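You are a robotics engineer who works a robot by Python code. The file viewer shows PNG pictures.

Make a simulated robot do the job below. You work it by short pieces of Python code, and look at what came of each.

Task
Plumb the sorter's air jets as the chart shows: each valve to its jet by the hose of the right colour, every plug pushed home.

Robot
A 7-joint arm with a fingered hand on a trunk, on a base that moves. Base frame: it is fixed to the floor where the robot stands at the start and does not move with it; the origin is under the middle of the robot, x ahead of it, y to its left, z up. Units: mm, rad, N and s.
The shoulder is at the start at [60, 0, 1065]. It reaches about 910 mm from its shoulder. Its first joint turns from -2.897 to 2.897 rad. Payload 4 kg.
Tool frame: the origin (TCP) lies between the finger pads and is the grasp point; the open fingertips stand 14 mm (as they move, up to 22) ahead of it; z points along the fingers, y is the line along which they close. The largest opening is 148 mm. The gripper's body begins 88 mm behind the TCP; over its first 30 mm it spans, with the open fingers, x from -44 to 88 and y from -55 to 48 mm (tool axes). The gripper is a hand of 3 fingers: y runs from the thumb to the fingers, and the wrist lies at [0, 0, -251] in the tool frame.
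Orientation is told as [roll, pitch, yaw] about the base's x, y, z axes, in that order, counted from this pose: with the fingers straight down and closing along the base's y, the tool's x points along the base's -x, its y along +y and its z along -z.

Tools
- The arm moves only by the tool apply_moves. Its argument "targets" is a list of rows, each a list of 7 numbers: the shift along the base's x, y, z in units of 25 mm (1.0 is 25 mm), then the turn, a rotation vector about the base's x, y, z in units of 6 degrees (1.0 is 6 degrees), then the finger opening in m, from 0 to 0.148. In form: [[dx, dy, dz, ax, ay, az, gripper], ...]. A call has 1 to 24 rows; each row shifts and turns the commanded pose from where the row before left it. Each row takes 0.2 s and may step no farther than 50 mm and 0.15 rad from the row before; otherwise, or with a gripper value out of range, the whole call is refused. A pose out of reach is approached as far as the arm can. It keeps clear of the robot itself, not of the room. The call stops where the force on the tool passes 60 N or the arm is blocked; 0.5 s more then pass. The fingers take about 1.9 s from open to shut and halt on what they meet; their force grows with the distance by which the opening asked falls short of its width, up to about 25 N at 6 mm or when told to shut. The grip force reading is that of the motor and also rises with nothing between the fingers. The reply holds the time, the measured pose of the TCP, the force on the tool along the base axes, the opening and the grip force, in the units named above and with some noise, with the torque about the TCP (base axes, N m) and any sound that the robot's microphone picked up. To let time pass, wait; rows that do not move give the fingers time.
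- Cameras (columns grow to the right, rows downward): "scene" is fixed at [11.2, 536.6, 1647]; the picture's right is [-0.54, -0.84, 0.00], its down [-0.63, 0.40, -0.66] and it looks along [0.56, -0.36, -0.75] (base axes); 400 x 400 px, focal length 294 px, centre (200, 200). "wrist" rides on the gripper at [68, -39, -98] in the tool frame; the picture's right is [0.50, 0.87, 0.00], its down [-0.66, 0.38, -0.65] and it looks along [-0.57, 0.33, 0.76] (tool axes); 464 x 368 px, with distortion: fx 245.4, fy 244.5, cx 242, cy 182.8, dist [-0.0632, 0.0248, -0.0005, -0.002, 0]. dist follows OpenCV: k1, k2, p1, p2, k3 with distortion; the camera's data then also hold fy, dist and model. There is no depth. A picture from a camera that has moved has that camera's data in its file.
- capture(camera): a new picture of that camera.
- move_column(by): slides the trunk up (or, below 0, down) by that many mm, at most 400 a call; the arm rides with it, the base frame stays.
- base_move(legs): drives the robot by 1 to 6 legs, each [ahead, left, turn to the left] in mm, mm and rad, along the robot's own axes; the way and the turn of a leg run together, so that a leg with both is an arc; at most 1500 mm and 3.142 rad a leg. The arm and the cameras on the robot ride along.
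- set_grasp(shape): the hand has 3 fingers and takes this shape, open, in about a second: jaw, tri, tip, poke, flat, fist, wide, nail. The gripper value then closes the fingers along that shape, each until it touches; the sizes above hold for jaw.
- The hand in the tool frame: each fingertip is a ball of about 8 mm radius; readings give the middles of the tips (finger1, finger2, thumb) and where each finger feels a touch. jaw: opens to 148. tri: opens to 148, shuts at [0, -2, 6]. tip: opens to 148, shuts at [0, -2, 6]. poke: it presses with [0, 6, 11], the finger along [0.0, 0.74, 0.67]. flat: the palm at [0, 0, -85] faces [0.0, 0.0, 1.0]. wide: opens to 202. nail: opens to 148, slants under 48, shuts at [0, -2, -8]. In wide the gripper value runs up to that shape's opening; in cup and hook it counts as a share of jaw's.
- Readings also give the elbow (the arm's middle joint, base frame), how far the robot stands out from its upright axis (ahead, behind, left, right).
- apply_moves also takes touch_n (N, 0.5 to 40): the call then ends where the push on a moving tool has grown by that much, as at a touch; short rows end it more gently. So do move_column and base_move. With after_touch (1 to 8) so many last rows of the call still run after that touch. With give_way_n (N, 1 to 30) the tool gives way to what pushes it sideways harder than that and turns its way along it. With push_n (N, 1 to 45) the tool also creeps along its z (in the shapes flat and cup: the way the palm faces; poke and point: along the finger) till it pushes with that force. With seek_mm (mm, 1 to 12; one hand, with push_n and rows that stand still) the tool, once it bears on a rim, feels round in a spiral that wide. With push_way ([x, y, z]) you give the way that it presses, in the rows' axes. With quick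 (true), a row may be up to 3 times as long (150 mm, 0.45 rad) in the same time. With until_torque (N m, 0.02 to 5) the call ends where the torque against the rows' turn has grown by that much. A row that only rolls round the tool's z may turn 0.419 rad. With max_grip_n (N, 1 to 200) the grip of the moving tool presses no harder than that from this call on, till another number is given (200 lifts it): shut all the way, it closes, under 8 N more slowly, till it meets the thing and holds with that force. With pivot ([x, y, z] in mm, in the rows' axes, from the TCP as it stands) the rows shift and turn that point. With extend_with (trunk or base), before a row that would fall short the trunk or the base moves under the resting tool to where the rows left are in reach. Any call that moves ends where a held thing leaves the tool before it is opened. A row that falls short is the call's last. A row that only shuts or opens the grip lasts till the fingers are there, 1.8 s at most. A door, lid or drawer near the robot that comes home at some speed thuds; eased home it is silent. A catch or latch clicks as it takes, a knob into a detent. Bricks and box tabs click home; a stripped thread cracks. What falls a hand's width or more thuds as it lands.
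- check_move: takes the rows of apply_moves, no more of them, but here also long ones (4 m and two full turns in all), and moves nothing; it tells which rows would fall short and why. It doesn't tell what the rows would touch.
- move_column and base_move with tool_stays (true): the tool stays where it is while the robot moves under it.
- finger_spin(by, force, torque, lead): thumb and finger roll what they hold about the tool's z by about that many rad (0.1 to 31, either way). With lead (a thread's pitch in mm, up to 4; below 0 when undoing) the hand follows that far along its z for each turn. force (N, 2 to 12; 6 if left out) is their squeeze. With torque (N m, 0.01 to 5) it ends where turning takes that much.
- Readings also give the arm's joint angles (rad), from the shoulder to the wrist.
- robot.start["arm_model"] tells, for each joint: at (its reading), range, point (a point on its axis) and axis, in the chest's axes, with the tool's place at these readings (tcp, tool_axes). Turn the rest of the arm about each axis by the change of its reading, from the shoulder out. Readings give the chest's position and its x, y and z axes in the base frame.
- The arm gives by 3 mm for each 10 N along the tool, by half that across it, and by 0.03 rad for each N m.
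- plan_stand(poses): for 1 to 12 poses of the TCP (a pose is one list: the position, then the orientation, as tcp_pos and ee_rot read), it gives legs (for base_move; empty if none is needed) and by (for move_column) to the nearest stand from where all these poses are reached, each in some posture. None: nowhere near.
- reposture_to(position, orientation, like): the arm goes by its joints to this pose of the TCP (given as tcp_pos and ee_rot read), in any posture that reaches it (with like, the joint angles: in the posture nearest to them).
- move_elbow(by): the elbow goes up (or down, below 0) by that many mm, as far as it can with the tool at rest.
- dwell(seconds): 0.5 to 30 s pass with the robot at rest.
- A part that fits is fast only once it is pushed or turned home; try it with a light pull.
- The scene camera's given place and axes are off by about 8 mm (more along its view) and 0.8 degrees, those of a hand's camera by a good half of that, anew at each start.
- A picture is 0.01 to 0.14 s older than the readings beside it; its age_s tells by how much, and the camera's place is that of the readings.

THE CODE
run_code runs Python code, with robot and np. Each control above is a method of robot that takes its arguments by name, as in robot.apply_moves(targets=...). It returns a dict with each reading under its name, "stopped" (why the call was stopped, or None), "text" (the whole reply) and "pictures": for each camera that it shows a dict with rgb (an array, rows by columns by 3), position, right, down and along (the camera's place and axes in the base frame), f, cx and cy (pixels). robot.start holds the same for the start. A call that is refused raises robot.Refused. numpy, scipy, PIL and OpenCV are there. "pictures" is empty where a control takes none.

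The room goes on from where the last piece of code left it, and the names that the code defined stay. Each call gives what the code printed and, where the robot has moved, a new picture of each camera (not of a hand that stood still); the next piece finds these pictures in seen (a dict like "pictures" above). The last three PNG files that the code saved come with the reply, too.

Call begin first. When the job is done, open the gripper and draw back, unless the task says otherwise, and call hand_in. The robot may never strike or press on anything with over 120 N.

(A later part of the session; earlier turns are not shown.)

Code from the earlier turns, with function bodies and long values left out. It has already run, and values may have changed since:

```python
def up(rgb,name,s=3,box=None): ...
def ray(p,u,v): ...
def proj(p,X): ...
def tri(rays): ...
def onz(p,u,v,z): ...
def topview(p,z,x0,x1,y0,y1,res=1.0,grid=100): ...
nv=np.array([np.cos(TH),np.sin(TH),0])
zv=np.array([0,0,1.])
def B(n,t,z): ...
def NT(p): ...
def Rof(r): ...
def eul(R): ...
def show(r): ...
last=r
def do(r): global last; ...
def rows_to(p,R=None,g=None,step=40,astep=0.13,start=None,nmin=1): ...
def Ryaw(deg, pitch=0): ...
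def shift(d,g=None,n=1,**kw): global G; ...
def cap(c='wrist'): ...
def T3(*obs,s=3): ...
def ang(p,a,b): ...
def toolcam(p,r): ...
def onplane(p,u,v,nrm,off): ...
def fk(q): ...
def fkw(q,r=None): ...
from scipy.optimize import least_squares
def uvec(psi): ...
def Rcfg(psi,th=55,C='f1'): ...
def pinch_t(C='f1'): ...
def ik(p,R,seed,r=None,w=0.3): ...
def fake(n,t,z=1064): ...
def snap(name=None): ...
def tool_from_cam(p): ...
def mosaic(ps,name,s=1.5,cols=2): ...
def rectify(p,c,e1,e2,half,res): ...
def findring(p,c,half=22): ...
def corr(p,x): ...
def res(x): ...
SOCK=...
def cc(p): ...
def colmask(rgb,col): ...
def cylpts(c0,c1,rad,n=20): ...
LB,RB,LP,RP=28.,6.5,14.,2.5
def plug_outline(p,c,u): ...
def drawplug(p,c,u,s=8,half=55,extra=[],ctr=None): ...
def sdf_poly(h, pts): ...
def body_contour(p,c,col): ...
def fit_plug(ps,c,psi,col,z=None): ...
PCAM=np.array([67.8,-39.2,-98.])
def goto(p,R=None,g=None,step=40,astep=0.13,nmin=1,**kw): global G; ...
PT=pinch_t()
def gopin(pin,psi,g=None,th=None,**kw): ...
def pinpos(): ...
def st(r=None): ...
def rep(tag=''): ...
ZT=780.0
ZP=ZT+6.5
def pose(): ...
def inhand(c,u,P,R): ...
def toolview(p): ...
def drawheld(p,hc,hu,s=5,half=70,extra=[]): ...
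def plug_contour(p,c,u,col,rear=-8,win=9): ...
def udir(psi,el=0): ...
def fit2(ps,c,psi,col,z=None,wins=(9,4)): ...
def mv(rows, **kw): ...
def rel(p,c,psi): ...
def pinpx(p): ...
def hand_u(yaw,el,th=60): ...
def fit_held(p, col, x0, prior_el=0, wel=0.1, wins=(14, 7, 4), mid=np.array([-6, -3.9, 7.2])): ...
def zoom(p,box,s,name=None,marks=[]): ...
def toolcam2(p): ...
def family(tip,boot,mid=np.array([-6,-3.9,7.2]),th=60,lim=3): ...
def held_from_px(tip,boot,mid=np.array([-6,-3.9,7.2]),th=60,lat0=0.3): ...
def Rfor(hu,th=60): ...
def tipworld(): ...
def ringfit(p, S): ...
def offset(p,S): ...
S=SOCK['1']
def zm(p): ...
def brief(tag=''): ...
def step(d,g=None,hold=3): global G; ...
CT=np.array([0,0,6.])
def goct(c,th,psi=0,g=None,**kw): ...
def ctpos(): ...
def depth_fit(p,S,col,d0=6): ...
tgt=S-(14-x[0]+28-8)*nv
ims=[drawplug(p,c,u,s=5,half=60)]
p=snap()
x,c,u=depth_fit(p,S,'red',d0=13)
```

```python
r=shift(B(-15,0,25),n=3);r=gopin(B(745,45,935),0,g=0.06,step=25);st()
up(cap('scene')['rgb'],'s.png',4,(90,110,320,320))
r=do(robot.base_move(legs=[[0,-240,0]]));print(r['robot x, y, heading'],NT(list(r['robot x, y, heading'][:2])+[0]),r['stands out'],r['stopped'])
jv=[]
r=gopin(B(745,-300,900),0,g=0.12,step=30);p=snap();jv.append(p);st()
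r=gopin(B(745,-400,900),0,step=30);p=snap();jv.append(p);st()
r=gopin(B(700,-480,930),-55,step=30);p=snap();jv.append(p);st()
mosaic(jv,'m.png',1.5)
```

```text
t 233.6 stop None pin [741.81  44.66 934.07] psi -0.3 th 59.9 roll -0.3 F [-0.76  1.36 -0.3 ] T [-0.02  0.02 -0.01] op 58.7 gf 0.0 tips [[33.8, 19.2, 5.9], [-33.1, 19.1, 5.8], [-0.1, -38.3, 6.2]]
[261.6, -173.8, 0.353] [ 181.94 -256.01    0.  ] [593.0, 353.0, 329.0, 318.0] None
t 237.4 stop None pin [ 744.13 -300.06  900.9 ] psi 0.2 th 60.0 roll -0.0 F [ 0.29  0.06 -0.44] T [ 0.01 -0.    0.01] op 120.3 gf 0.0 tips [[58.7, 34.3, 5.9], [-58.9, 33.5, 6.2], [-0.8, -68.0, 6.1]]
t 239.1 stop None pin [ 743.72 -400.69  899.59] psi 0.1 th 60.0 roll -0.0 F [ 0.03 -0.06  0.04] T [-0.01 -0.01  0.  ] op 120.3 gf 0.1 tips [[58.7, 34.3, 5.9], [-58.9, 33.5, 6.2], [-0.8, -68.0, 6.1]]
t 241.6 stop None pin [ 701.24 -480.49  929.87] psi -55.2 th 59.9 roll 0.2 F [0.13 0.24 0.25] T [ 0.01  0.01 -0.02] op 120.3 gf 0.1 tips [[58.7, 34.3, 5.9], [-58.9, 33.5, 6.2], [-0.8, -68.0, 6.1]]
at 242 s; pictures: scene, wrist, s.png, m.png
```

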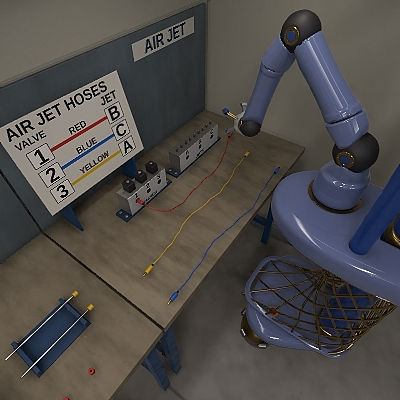

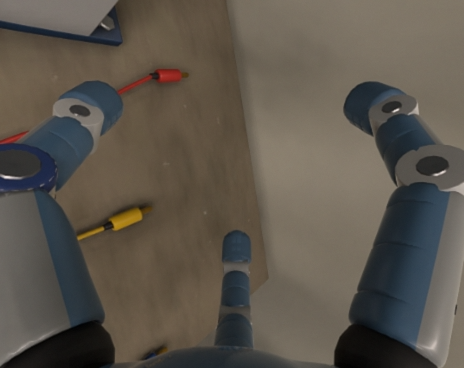

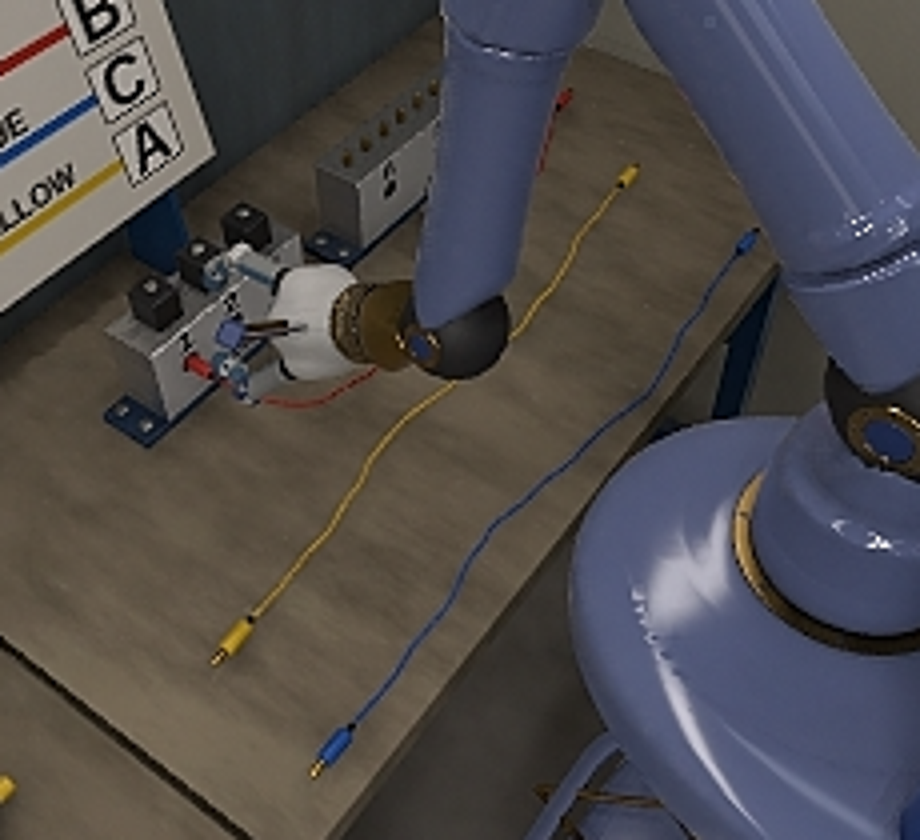

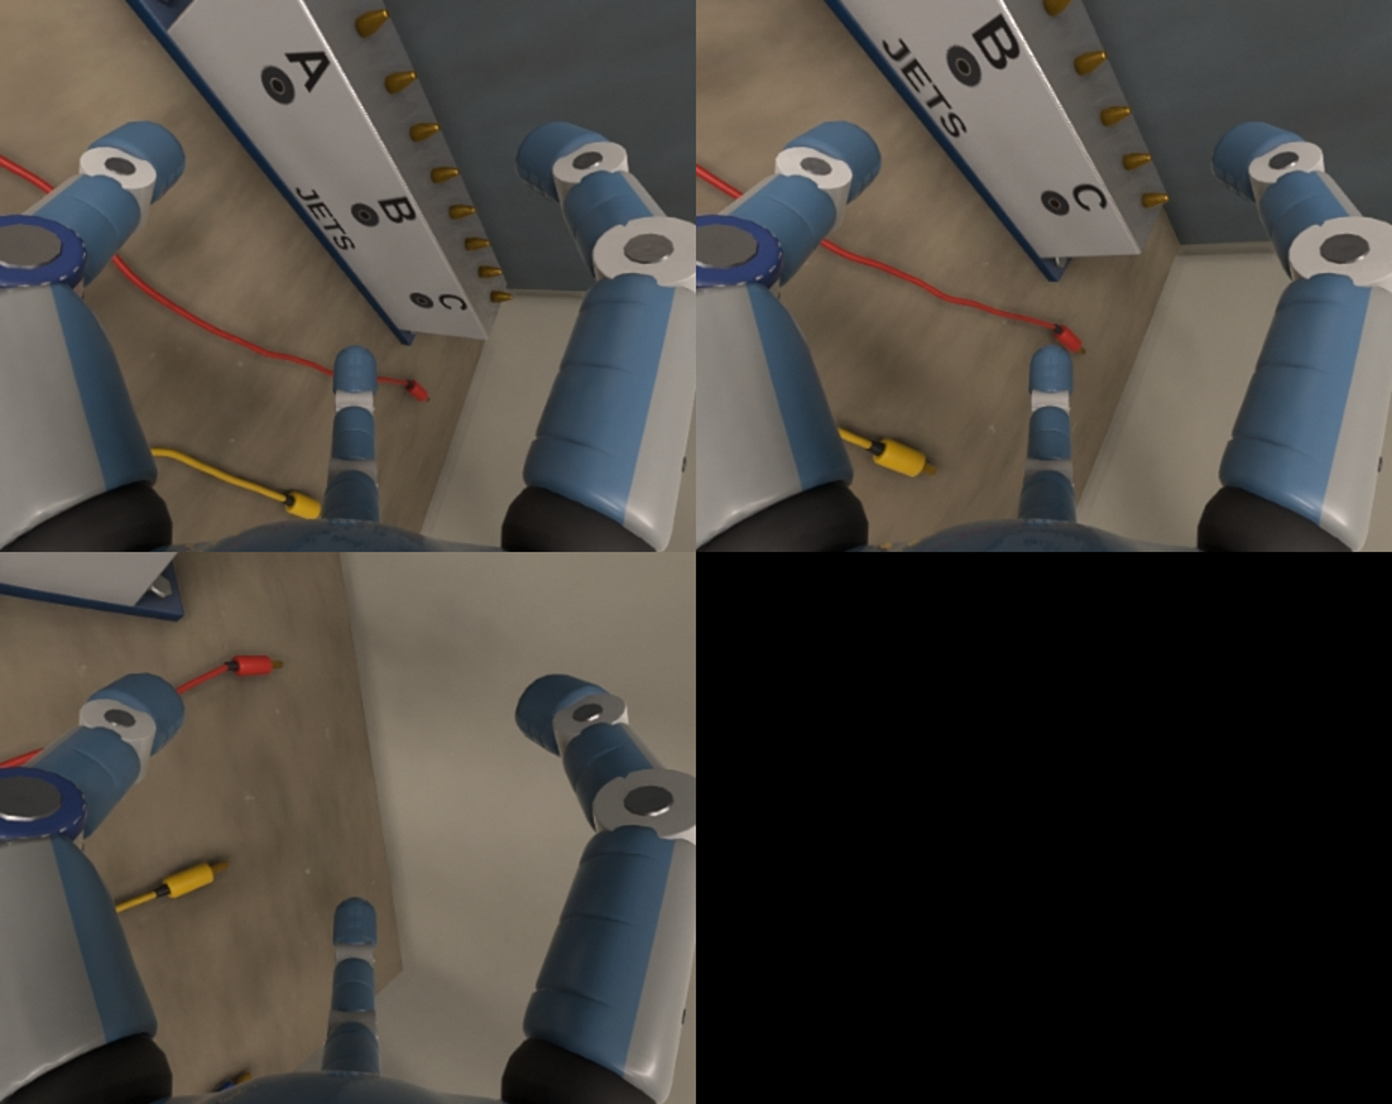

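```python
for k in 'ABC':
    rs=[]
    for p in jv[:2]:
        b,im=findring(cc(p),SOCK[k])
        if b is not None: print(k,NT(b[0]),b[1]);rs.append(ray(cc(p),*proj(cc(p),b[0])[0]))
    if len(rs)==2: print('  tri',NT(tri(rs)[0]))
c0=onz(cc(jv[2]),254/1.5,(665-552)/1.5,ZP);t0=onz(cc(jv[2]),281/1.5,(664-552)/1.5,ZP);d=NT(t0-c0);ps0=np.degrees(np.arctan2(d[1],d[0]));print(NT(c0),ps0)
c2,psi2,e=fit2([jv[2]],c0,ps0,'red',z=ZP,wins=(5,3));print(NT(c2),psi2,e)
print('block corner',NT(onplane(cc(jv[1]),(1139-696)/1.5,254/1.5,nv,823.2)),NT(onplane(cc(jv[1]),(1040-696)/1.5,256/1.5,nv,823.2)),'plate',NT(onz(cc(jv[2]),182/1.5,(620-552)/1.5,780)),'wall',NT(onz(cc(jv[2]),370/1.5,(750-552)/1.5,780)))
for psi in (psi2,psi2+10,psi2+20):
  for th in (60,50):
    R=Rcfg(psi,th);P=c2-7.5*uvec(psi)+1.5*zv-R@PT
    print(round(psi),th,'cam',NT(P+R@PCAM),'cam back',NT(P+R@np.array([80,-46,-115])),'thumb base',NT(P+R@np.array([0,-55,-95])),'thumb pip',NT(P+R@np.array([0,-62,-42])),'wrist',NT(P+R@np.array([0,0,-251])))
up(drawplug(jv[2],c2,uvec(psi2),s=8,half=40),'m.png',1)
```

```text
A [ 823.2  -254.11  843.33] 305.0
B [ 823.2  -343.29  843.8 ] 302.1875
B [ 823.2  -344.88  841.61] 311.25
  tri [ 824.92 -344.97  840.87]
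C [ 823.2  -432.5   844.08] 295.0625
C [ 823.2  -435.08  841.77] 309.0
  tri [ 825.3  -436.13  840.69]
[ 797.29 -563.42  786.5 ] -84.57674587181319
[ 796.62 -560.57  786.5 ] -84.70566838587841 0.4204147158945352
block corner [ 823.2  -483.34  880.85] [ 823.2  -481.72  794.31] plate [ 825.15 -518.39  780.  ] wall [ 722.27 -691.05  780.  ]
-85 60 cam [ 857.37 -480.74  881.02] cam back [ 868.28 -468.54  895.73] thumb base [ 834.4  -452.03  821.83] thumb pip [ 844.51 -495.43  792.3 ] wrist [ 775.78 -335.59  923.64]
-85 50 cam [ 858.95 -497.83  891.13] cam back [ 870.11 -488.34  907.55] thumb base [ 835.08 -459.35  838.18] thumb pip [ 844.66 -496.98  801.43] wrist [ 778.26 -362.35  959.52]
-75 60 cam [ 842.58 -471.41  881.02] cam back [ 851.21 -457.5   895.73] thumb base [ 814.98 -447.12  821.83] thumb pip [ 832.47 -488.11  792.3 ] wrist [ 737.03 -342.63  923.64]
-75 50 cam [ 847.11 -487.96  891.13] cam back [ 856.45 -476.68  907.55] thumb base [ 816.92 -454.21  838.18] thumb pip [ 832.88 -489.6   801.43] wrist [ 744.11 -368.55  959.52]
-65 60 cam [ 826.4  -464.78  881.02] cam back [ 832.48 -449.59  895.73] thumb base [ 795.   -445.65  821.83] thumb pip [ 819.34 -482.98  792.3 ] wrist [ 700.09 -356.29  923.64]
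-65 50 cam [ 833.73 -480.3   891.13] cam back [ 840.98 -467.57  907.55] thumb base [ 798.14 -452.3   838.18] thumb pip [ 820.01 -484.38  801.43] wrist [ 711.57 -380.59  959.52]
at 242 s; pictures: m.png
```

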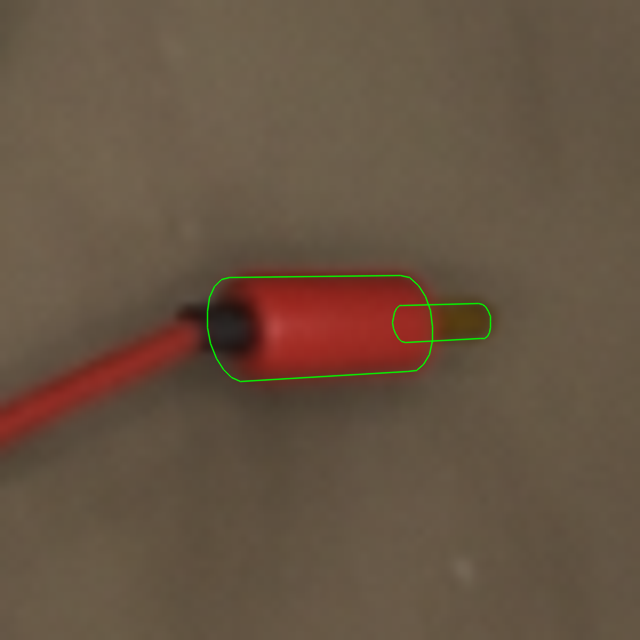

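```python
SOCK['A']=B(823.8,-254.5,842.3);SOCK['B']=B(824.2,-344.6,841.6);SOCK['C']=B(824.5,-435,841.5)
RC,RPSI=c2,psi2
def repost(p,R,seed,go=True):
    q,e=ik(p,R,seed);q0=np.array(last['joint angles']);print('q',q,e)
    path=np.array([NT(fkw(q0+s*(q-q0))[0]) for s in np.linspace(0,1,11)]);print('path box',path.min(0),path.max(0))
    if go: return do(robot.reposture_to(position=list(p),orientation=list(eul(R)),like=list(q)))
r=gopin(B(700,-380,970),-30,g=0.05,step=30);print(last['joint angles'])
r=repost(B(700,-400,960),Ryaw(-85),[0.3,0.6,0,1.7,0,0.8,-0.4]);show(r)
print(robot.check_move(targets=rows_to(RC+2*zv,Ryaw(RPSI),0.05))['text'])
```

```text
[0.182, 0.487, 0.166, 2.513, 0.56, -0.958, 0.887]
q [ 0.29  0.58  0.    1.72 -0.    0.84 -0.38] 2.176417769382356e-05
path box [ 700.   -400.    927.66] [ 751.78 -343.72  980.75]
t 245.3 stop None NT [ 699.85 -399.11  959.9 ] rot [  0.11  -0.17 -63.77] F(nt) [ 0.88 -0.77  0.7 ] T [0.01, 0.01, 0.03] op 51.0 gf 0.1 q [0.288, 0.579, 0.005, 1.726, -0.003, 0.831, -0.382]
every row is in reach
fingertips at the last pose, as now bent (base frame): [[948.0, -205.0, 783.0], [972.0, -257.0, 782.0], [916.0, -253.0, 784.0]]
at 245 s; pictures: scene, wrist
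```

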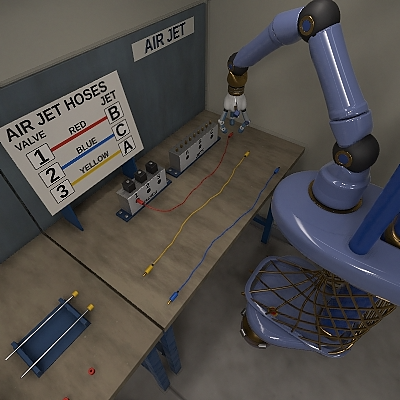

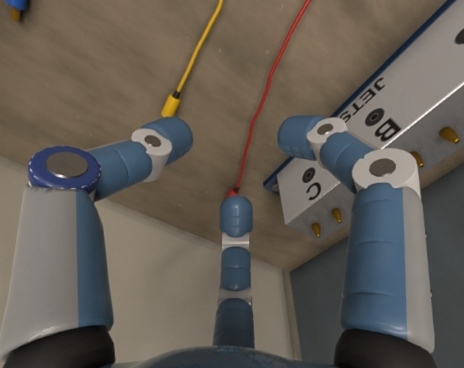

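```python
R=Ryaw(RPSI)
r=goto(B(770,-550,920),R,g=0.045,step=30)
r=goto(RC+4.5*R[:,1]+35*zv,R,step=20);p=snap();show(last)
c2,psi2,e=fit2([jv[2],p],RC,RPSI,'red',z=ZP);print(NT(c2),psi2,e)
c2,psi2,e=fit2([p],RC,RPSI,'red',z=ZP);print(NT(c2),psi2,e)
up(drawplug(p,c2,uvec(psi2),s=6,half=60),'m.png',1)
```

```text
t 249.1 stop None NT [ 800.4  -560.78  822.5 ] rot [ -0.11  -0.17 -63.94] F(nt) [ 0.34 -0.24  0.  ] T [0.01, -0.02, 0.0] op 44.6 gf 0.0 q [0.482, 1.299, -0.002, 0.768, 0.0, 1.075, -0.581]
   > mean force: [-0.15, -0.38, 0.18]
[ 797.38 -560.47  786.5 ] -84.10659772482393 0.7518639685424884
[ 797.69 -560.55  786.5 ] -84.45348487618618 0.6089974295312851
at 249 s; pictures: scene, wrist, m.png
```

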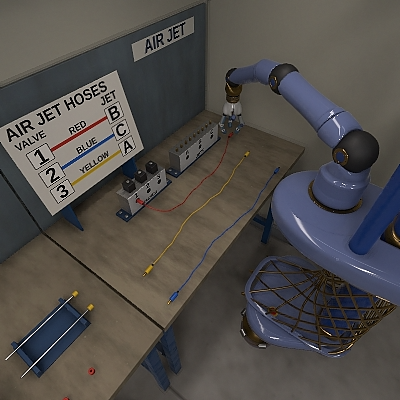

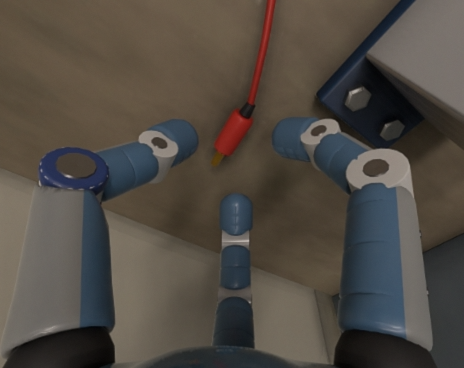

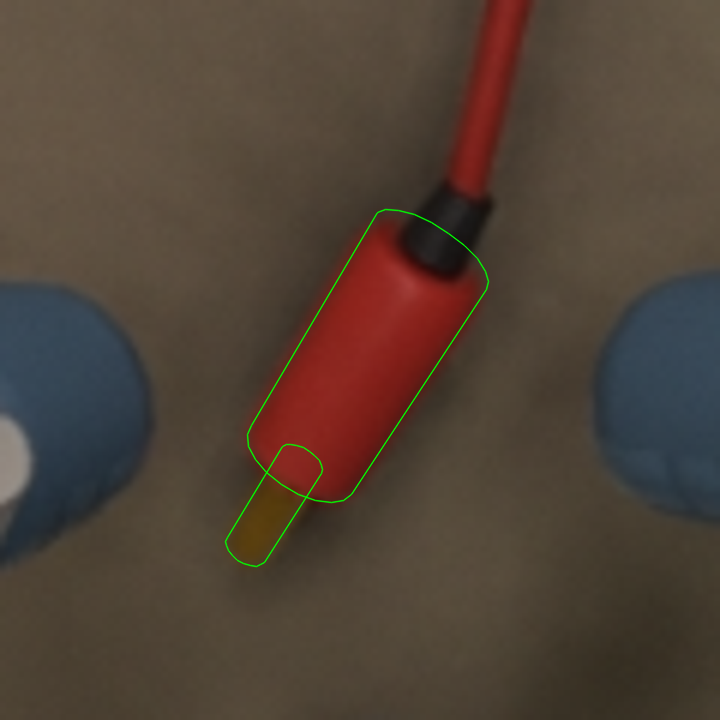

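```python
RC,RPSI=c2,psi2;R=Ryaw(RPSI)
tg=RC+4.5*R[:,1];tg[2]=804
r=goto(tg,R,g=0.036,step=10);r=step([0,0,0]);print(NT(pose()[0]-tg))
r=shift([0,0,-14],n=10,touch_n=2.0);brief();print(NT(pose()[0]))
r=step([0,0,0.8],g=0.0,hold=0) if False else None
G=0.0
r=do(robot.apply_moves(targets=[[0,0,0.8/25,0,0,0,0.0]]+[[0,0,0,0,0,0,0.0]]*5,max_grip_n=6));brief();print(r['fingertips'])
p=snap();brief()
ims=[zoom(p,(170,100,310,230),4)]
r=step([0,0,5]);brief();ims.append(zoom(cap(),(170,100,310,230),4))
mosaic(ims,'m.png',1)
```

```text
[-0.95  0.82 -0.33]
 F [ 0.63 -0.03  1.2 ] op 36.0 gf 0.0 [[20.5, 12.7, 15.6], [-21.1, 13.7, 15.0], None] stopped in row 9: the force on the tool changed by as much as was asked; the commanded pose now lies on the row's line, as far along as the tool got []
[ 800.75 -557.76  795.27]
 F [0.22 0.23 0.03] op 14.5 gf 5.7 [[9.0, 1.8, 5.6], [-10.1, 0.5, 6.5], [0.1, -12.3, 7.1]] None []
[[8.9, 6.2, 4.9], [-8.7, 6.5, 4.9], [-0.1, -17.8, 6.9]]
 F [0.21 0.43 1.18] op 14.2 gf 6.6 [[9.2, 0.1, 5.8], [-10.6, 1.9, 5.9], [-0.1, -12.7, 7.7]] None []
 F [ 0.3  -0.05  0.25] op 14.2 gf 5.9 [[9.0, 0.3, 6.5], [-10.5, 0.7, 6.2], [-0.4, -12.4, 8.1]] None []
at 256 s; pictures: scene, wrist, m.png
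```

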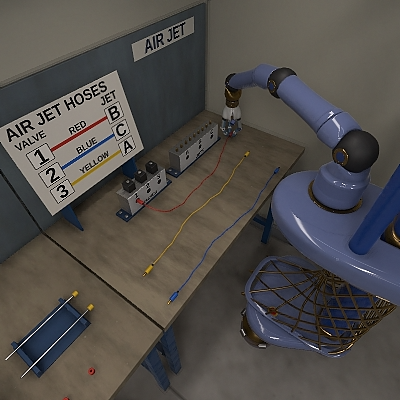

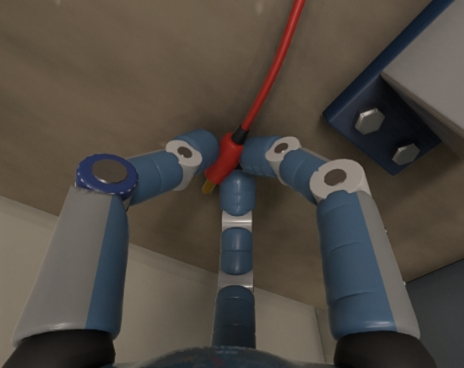

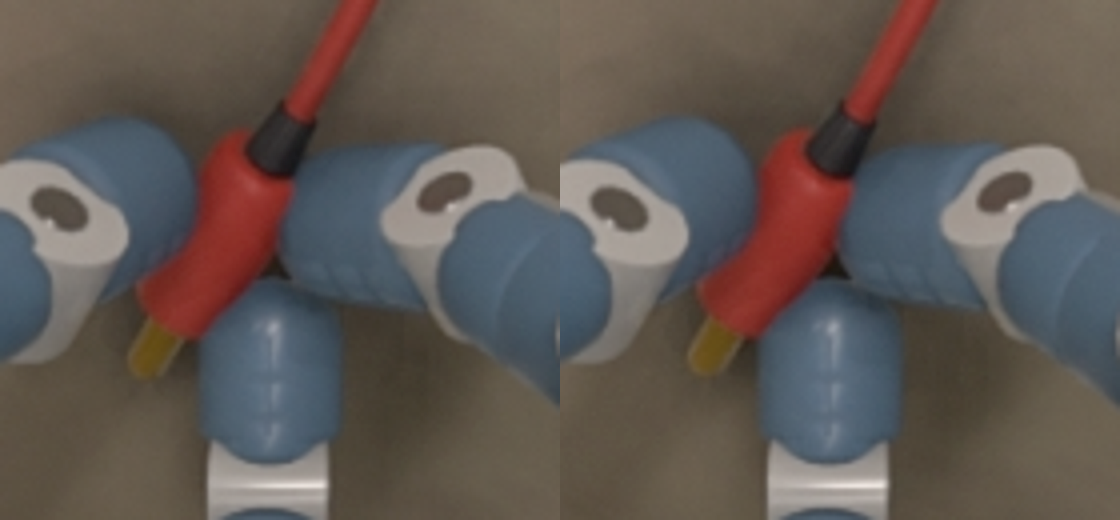

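```python
r=step([0,0,15]);brief()
R2=Ryaw(-52);tg=B(752,-440,815)
r=goto(tg,R2,step=10,astep=0.06);brief()
if r['stopped'] is None:
    r=shift([0,0,-14],n=4);r=shift([0,0,-9],n=9,touch_n=1.5);brief();print(NT(pose()[0]))
    r=step([0,0,0.5],g=0.024,hold=3,) ;r=do(robot.apply_moves(targets=[[0,0,0,0,0,0,0.04]]*3,max_grip_n=200));G=0.04;brief()
    r=shift([0,0,40],n=4,g=0.05);p=snap()
    c2,psi2,e=fit2([p],B(752,-440,ZP)-6*R2[:,1],-52,'red',z=ZP,wins=(14,8,4));print(NT(c2),psi2,e)
    up(drawplug(p,c2,uvec(psi2),s=5,half=60),'m.png',1)
```

```text
F [-0.05 -0.23  0.13] op 14.2 gf 6.1 [[10.2, -0.5, 6.2], [-10.8, 0.3, 6.9], [-0.7, -11.8, 8.5]] None []
 F [ 0.27 -0.42 -0.7 ] op 14.2 gf 5.7 [[8.7, -0.2, 6.2], [-9.7, 1.2, 7.0], [-0.1, -11.9, 8.8]] None []
 F [ 0.1  -0.57  1.2 ] op 14.3 gf 5.9 [[9.3, -0.6, 6.3], [-9.8, 0.5, 5.7], [0.5, -13.2, 7.6]] stopped in row 8: the force on the tool changed by as much as was asked; the commanded pose now lies on the row's line, as far along as the tool got []
[ 750.87 -442.13  795.8 ]
 F [-0.13  0.21 -0.05] op 40.0 gf 0.0 None None []
[ 749.64 -450.9   786.5 ] -39.518775798435996 0.6846787294298298
at 268 s; pictures: scene, wrist, m.png
```

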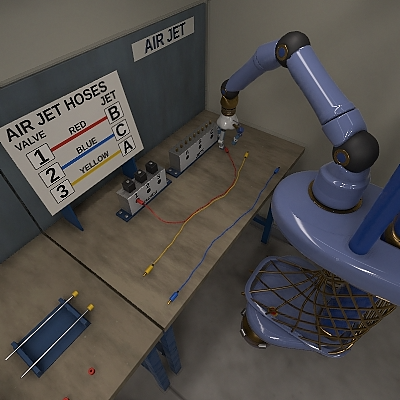

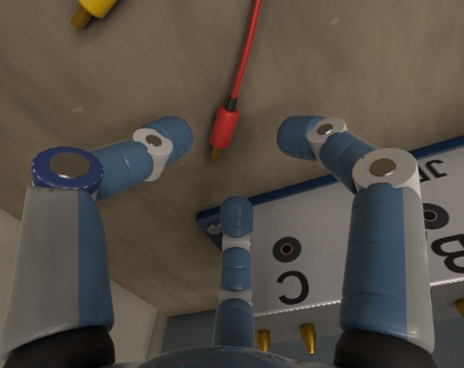

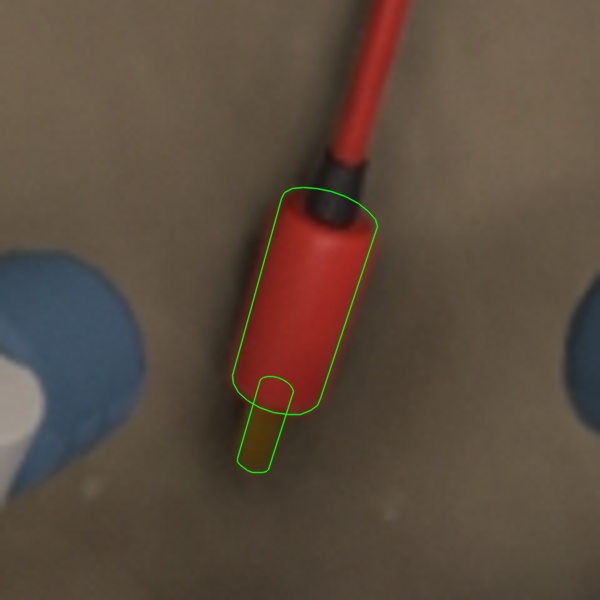

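```python
PC,PSI=c2,psi2
r=goto(B(700,-400,960),Ryaw(-85),g=0.05,step=30)
R=Rcfg(-40,60);r=repost(B(720,-420,930),R,[0.2,0.7,0,2.3,0.7,-0.95,0.9]);st()
def approach(c,psi,col,back=5.5):
    global PC,PSI
    r=gopin(c-back*uvec(psi)+70*zv,psi,g=0.05,step=25)
    r=gopin(c-back*uvec(psi)+22*zv,psi,step=15);p=snap()
    c2,psi2,e=fit2([p],c,psi,col,z=ZP,wins=(14,8,4));print('fit',NT(c2),psi2,e)
    ims=[drawplug(p,c2,uvec(psi2),s=5,half=60)]
    r=gopin(c2-back*uvec(psi2)+12*zv,psi2,g=0.030);r=step([0,0,0]);p=snap()
    c3,psi3,e=fit2([p],c2,psi2,col,z=ZP,wins=(6,4));print('fit',NT(c3),psi3,e,'rel',rel(p,c3,psi3));st()
    ims.append(drawplug(p,c3,uvec(psi3),s=5,half=60));PC,PSI=c3,psi3
    mosaic(ims,'m.png',1)
approach(PC,PSI,'red')
```

```text
q [ 0.06  0.7   0.    2.34  0.67 -0.97  0.97] 8.390793748504406e-05
path box [ 700.11 -420.    896.7 ] [ 767.09 -360.23  958.02]
t 271.9 stop None pin [ 721.52 -420.11  919.53] psi -39.7 th 59.7 roll -0.1 F [0.09 0.5  0.  ] T [0.03 0.04 0.04] op 49.9 gf 0.1 tips [[29.0, 15.6, 5.8], [-28.0, 17.2, 6.0], [0.0, -32.5, 5.8]]
fit [ 749.62 -449.17  786.5 ] -40.5837366581281 0.5597628289771567
fit [ 748.13 -451.29  786.5 ] -38.599854616805246 0.7027166401934926 rel [-5.34  2.5  12.76]
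t 276.8 stop None pin [ 745.48 -445.08  798.3 ] psi -40.3 th 59.9 roll -0.4 F [ 0.03  0.18 -0.24] T [-0.01 -0.03 -0.02] op 29.7 gf 0.1 tips [[20.2, 11.3, 6.1], [-20.1, 10.8, 5.8], [-0.6, -23.3, 5.8]]
at 277 s; pictures: scene, wrist, m.png
```

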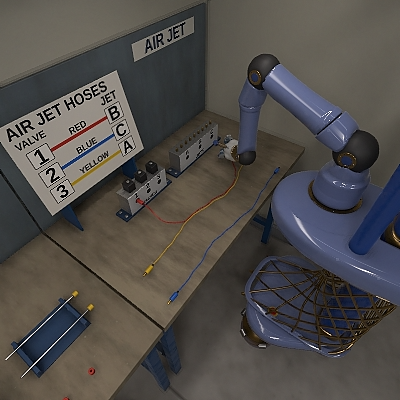

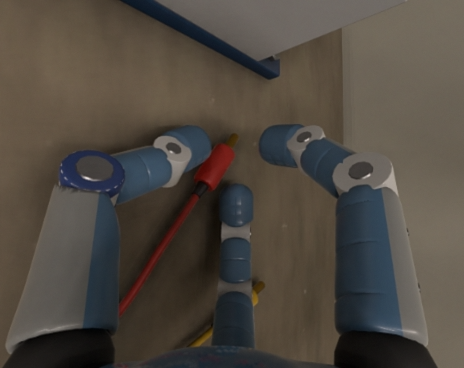

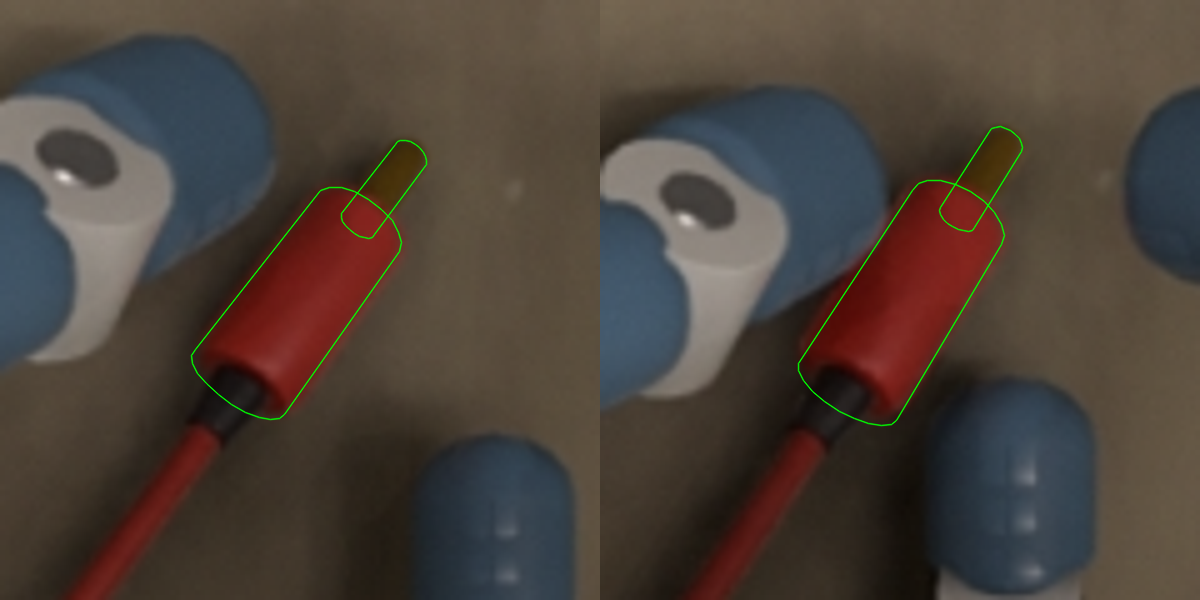

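```python
def down_touch(d=12,n=10,f=2.0):
    for k in range(3):
        r=shift([0,0,-d],n=n,touch_n=f)
        if r['stopped'] and 'force' in r['stopped']: return r
        d,n=3,3
    return r
def meas_on_table(col):
    global PC,PSI
    p=snap();a,R=tool_from_cam(p);tc=[x for x in (last.get('touch') or []) if x is not None]
    zt=min((a+R@np.array(x))[2] for x in tc) if tc else ZT
    zt=0.6*zt+0.4*ZT
    c3,psi3,e=fit2([p],PC,PSI,col,z=zt+6.5,wins=(7,4));d=rel(p,c3,psi3);PC,PSI=c3,psi3
    print('table',round(zt,1),'fit',NT(c3),round(psi3,1),round(e,2),'rel',d);return p,d
r=shift(-1.2*np.cross(zv,uvec(PSI)));r=down_touch();st()
p,d=meas_on_table('red')
up(drawplug(p,PC,uvec(PSI),s=5,half=60),'m.png',1)
```

```text
t 279.1 stop stopped in row 7: the force on the tool changed by as much as was asked; the commanded pose now lies on the row's line, as far along as the tool got pin [ 744.85 -447.13  791.2 ] psi -40.3 th 59.9 roll -0.4 F [0.39 0.17 1.3 ] T [ 0.02 -0.02 -0.04] op 29.8 gf 0.0 tips [[20.2, 11.3, 6.1], [-19.1, 11.9, 6.1], [-0.6, -23.3, 5.8]]
   > touch: [-, -, [-5.1, -24.2, 15.3]]
   > stopped in row 7: the force on the tool changed by as much as was asked; the commanded pose now lies on the row's line, as far along as the tool got
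table 780.0 fit [ 749.88 -450.38  786.45] -38.7 0.56 rel [-4.65 -0.89  4.99]
at 280 s; pictures: scene, wrist, m.png
```

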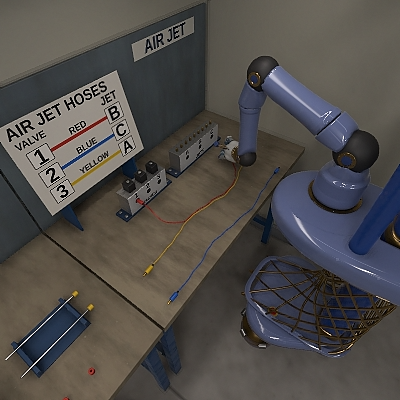

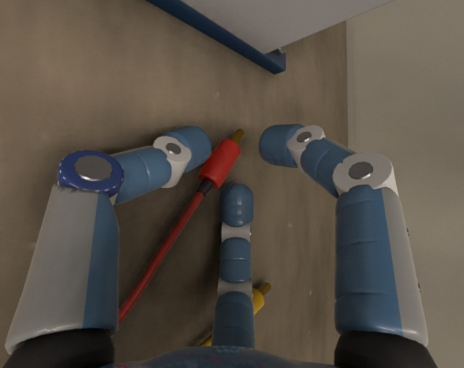

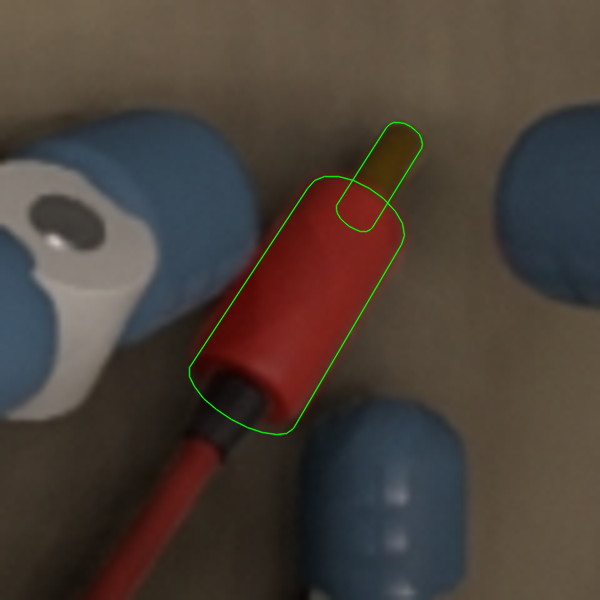

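```python
def close_pinch(col,d,tgt=(-6.0,0.6)):
    u=uvec(PSI);l=np.cross(zv,u)
    r=step((tgt[0]-d[0])*u+(tgt[1]-d[1])*l,g=0.022,hold=4);brief('22')
    r=down_touch(4,4);brief('t')
    p,d=meas_on_table(col);ims=[drawplug(p,PC,uvec(PSI),s=4,half=60)]
    r=step([0,0,0],g=0.017,hold=4);brief('17')
    r=shift([0,0,-3],n=3,touch_n=1.5);brief('t')
    r=step([0,0,0],g=0.013,hold=5);brief('13');p=snap();st()
    ims.append(zoom(p,(176,90,296,210),4))
    return ims
ims=close_pinch('red',d)
r=step([0,0,6],hold=2);r=step([0,0,8],hold=2);p=snap();st()
zoom(p,(200,90,280,200),10,'z.png');mosaic(ims,'m.png',1)
```

```text
22 F [ 0.08  0.4  -0.15] op 18.1 gf 13.7 [None, [-5.2, 1.9, 6.5], [-4.8, -9.1, 5.9]] stopped in row 3: the held thing left the tool; the commanded pose is now the measured one []
t F [0.18 0.47 1.2 ] op 21.6 gf 0.5 None stopped in row 2: the force on the tool changed by as much as was asked; the commanded pose now lies on the row's line, as far along as the tool got []
table 780.0 fit [ 749.63 -451.32  786.5 ] -33.6 0.49 rel [-7.1   1.57  6.14]
17 F [-0.24 -0.07  0.25] op 17.0 gf 0.1 None None []
t F [-0.23  0.52  0.2 ] op 16.7 gf 0.0 None None []
13 F [ 0.05 -0.14 -0.01] op 14.5 gf 5.6 [None, [-11.7, 1.8, 6.2], [-4.5, -9.8, 6.0]] None []
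t 286.8 stop None pin [ 744.03 -444.53  788.59] psi -40.3 th 59.8 roll -0.3 F [-0.02  0.09 -0.03] T [ 0.02 -0.04  0.  ] op 13.1 gf 3.0 tips [[8.0, 5.3, 3.8], [-13.4, 8.1, 5.7], [0.2, -13.7, 6.4]]
   > touch: [-, [-11.8, 2.0, 6.4], [-4.2, -8.8, 6.6]]
t 288.9 stop None pin [ 743.73 -444.59  803.47] psi -40.3 th 59.9 roll -0.4 F [ 0.22 -0.35  0.14] T [ 0.02  0.06 -0.01] op 13.4 gf 1.3 tips [[11.5, 6.5, 4.8], [-13.4, 8.1, 5.7], [-0.5, -14.8, 6.2]]
   > touch: [-, [-12.5, 2.4, 4.9], [-5.2, -9.1, 7.5]]
at 289 s; pictures: scene, wrist, z.png, m.png
```

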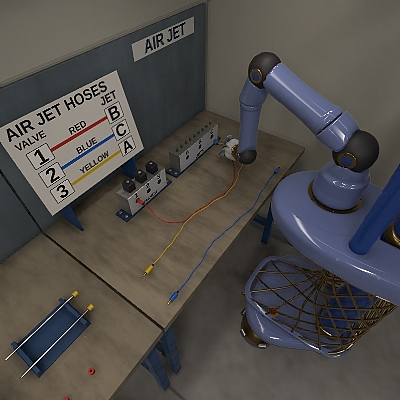

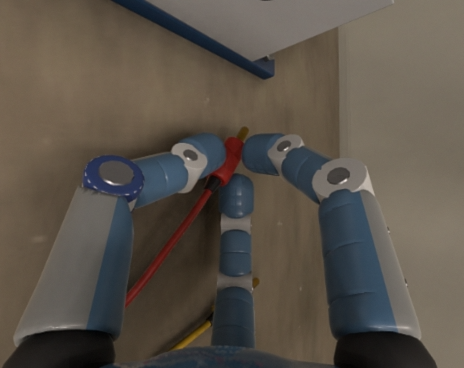

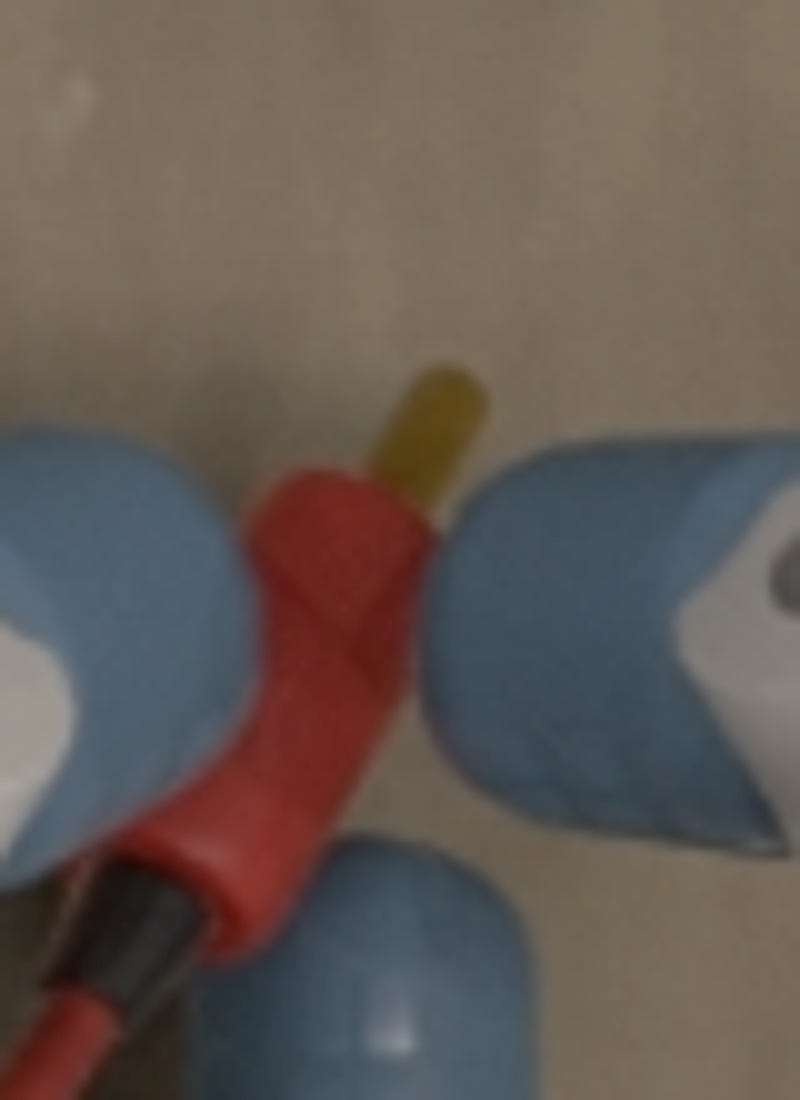

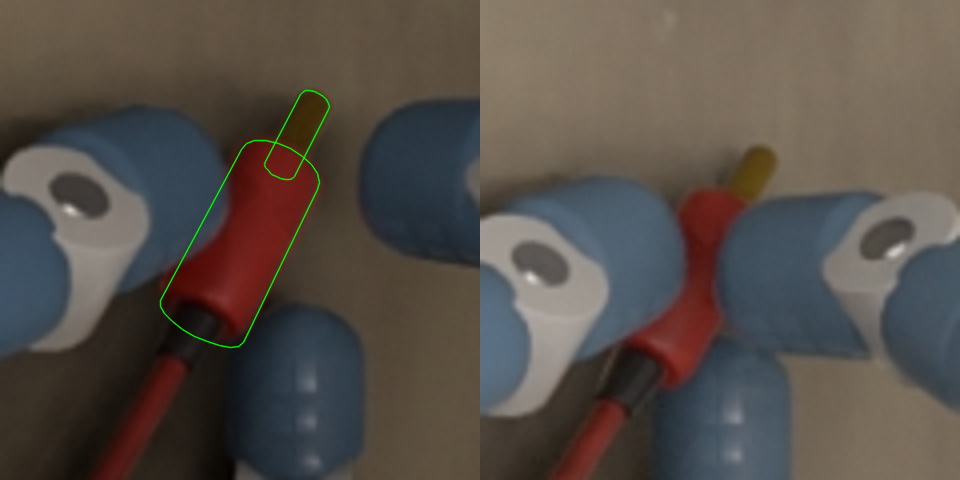

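```python
r=step([0,0,-12],hold=2);brief()
for i in range(6):
    r=step([0,0,-1.2],hold=3);brief('z=%.1f'%pinpos()[2])
    if r['mean force'][2]>3.0: break
r=step([0,0,6],hold=2);brief();r=step([0,0,8],hold=2);p=snap();st()
zoom(p,(200,90,280,200),10,'z.png');
```

```text
F [ 0.38  0.12 -0.16] op 13.4 gf 1.1 [None, [-11.2, 2.6, 6.6], [-4.6, -10.4, 7.9]] None []
z=790.9 F [-0.17  0.06 -0.07] op 13.4 gf 1.4 [None, [-12.2, 2.0, 6.7], [-4.4, -10.2, 6.5]] None []
z=789.3 F [ 0.06 -0.25  0.04] op 13.5 gf 1.1 [None, [-11.3, 2.2, 6.5], [-5.5, -9.9, 6.6]] None []
z=788.6 F [ 0.34 -0.07  1.71] op 14.4 gf 3.7 [None, [-10.9, 2.1, 5.8], [-4.0, -10.3, 6.5]] None []
z=787.9 F [-0.06  0.57  3.27] op 13.9 gf 6.2 [None, [-9.5, 2.6, 6.1], [-4.0, -9.7, 6.1]] None []
 F [ 0.07 -0.03  0.  ] op 12.8 gf 2.5 [None, [-11.7, 1.9, 6.5], [-4.6, -10.6, 6.8]] None []
t 296.4 stop None pin [ 743.27 -445.42  800.86] psi -40.4 th 60.0 roll -0.3 F [ 0.02 -0.12 -0.22] T [-0.   -0.01  0.01] op 13.4 gf 1.0 tips [[9.6, 5.7, 3.6], [-11.5, 7.7, 5.5], [-0.3, -15.1, 6.7]]
   > touch: [-, [-10.0, 1.8, 7.0], [-5.8, -9.8, 7.1]]
at 296 s; pictures: scene, wrist, z.png
```

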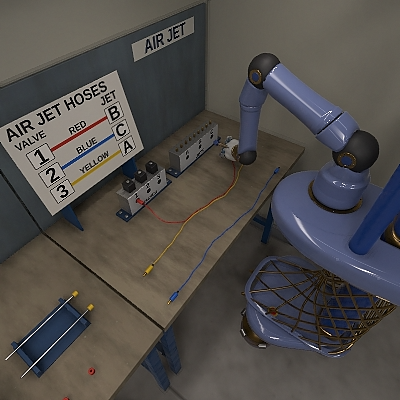

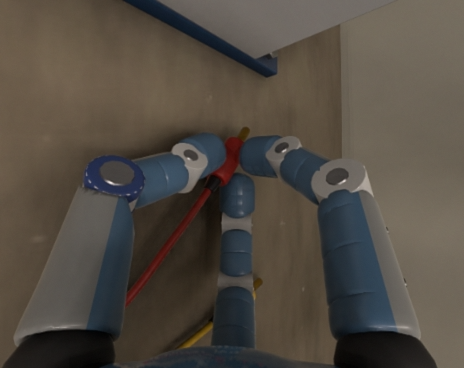

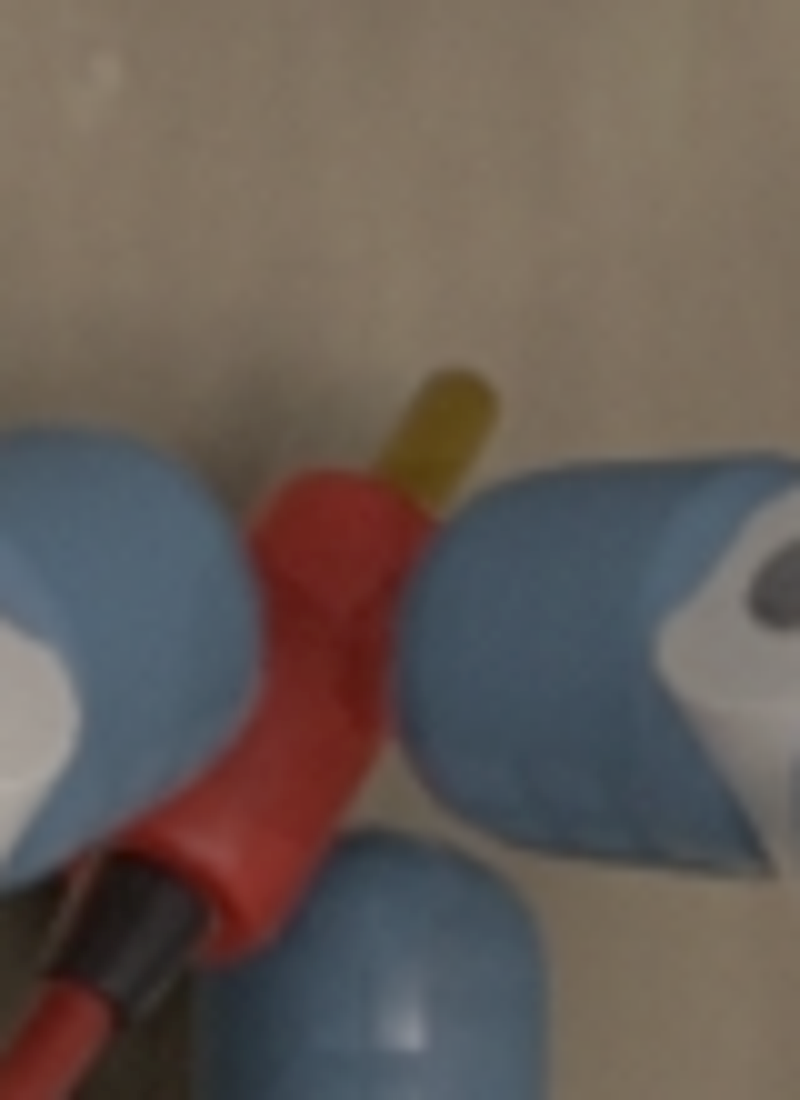

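```python
r=step([0,0,-11],hold=2);brief()
r=step([0,0,0],g=0.0165,hold=3);brief()
for i in range(6):
    r=step([0,0,-1.0],hold=3);brief('z=%.1f'%pinpos()[2])
    if r['mean force'][2]>3.0: break
r=step([0,0,0],g=0.0123,hold=5);brief();print(r['fingertips'])
r=step([0,0,6],hold=2);brief();r=step([0,0,8],hold=2);p=snap();st()
zoom(p,(200,90,280,200),10,'z.png');
```

```text
F [ 0.76 -0.25  0.33] op 13.8 gf 2.5 [None, [-10.4, 2.0, 6.2], [-5.3, -10.0, 6.9]] None []
 F [-0.04 -0.06  0.99] op 15.7 gf 0.1 [None, [-11.9, 1.8, 7.1], [-5.0, -10.1, 6.8]] None []
z=788.3 F [-0.11  0.25  0.89] op 16.7 gf 0.1 [None, [-11.8, 2.2, 5.6], [-3.8, -10.8, 7.5]] None []
z=787.6 F [-0.15  0.    0.56] op 18.4 gf 4.6 [None, [-8.4, 2.0, 4.8], [-4.2, -10.2, 5.4]] None []
z=787.4 F [0.76 0.73 2.28] op 16.4 gf 2.0 [None, [-10.0, 3.4, 6.0], [-3.8, -9.9, 7.1]] None []
z=787.4 F [-1.13 -0.04  4.51] op 15.9 gf 0.7 [None, [-33.9, 14.1, -3.9], [-4.5, -11.4, 9.6]] None []
 F [0.23 0.1  4.11] op 15.4 gf 12.4 [None, [-9.2, 2.9, 5.1], [-3.3, -9.5, 4.7]] None []
[[5.3, 3.4, 0.8], [-8.8, 8.9, 4.6], [0.3, -12.3, 5.8]]
 F [ 0.09 -0.07 -0.11] op 15.0 gf 5.4 [None, [-10.3, 1.0, 6.2], [-4.5, -8.4, 5.0]] None []
t 307.5 stop None pin [ 743.81 -444.7   798.91] psi -40.4 th 59.9 roll -0.3 F [ 0.16  0.28 -0.29] T [ 0.    0.01 -0.03] op 13.9 gf 3.4 tips [[8.9, 3.6, 3.9], [-13.2, 6.4, 5.1], [1.0, -12.9, 5.1]]
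   > touch: [-, [-12.1, 0.8, 7.3], [-4.6, -8.2, 5.8]]
at 308 s; pictures: scene, wrist, z.png
```

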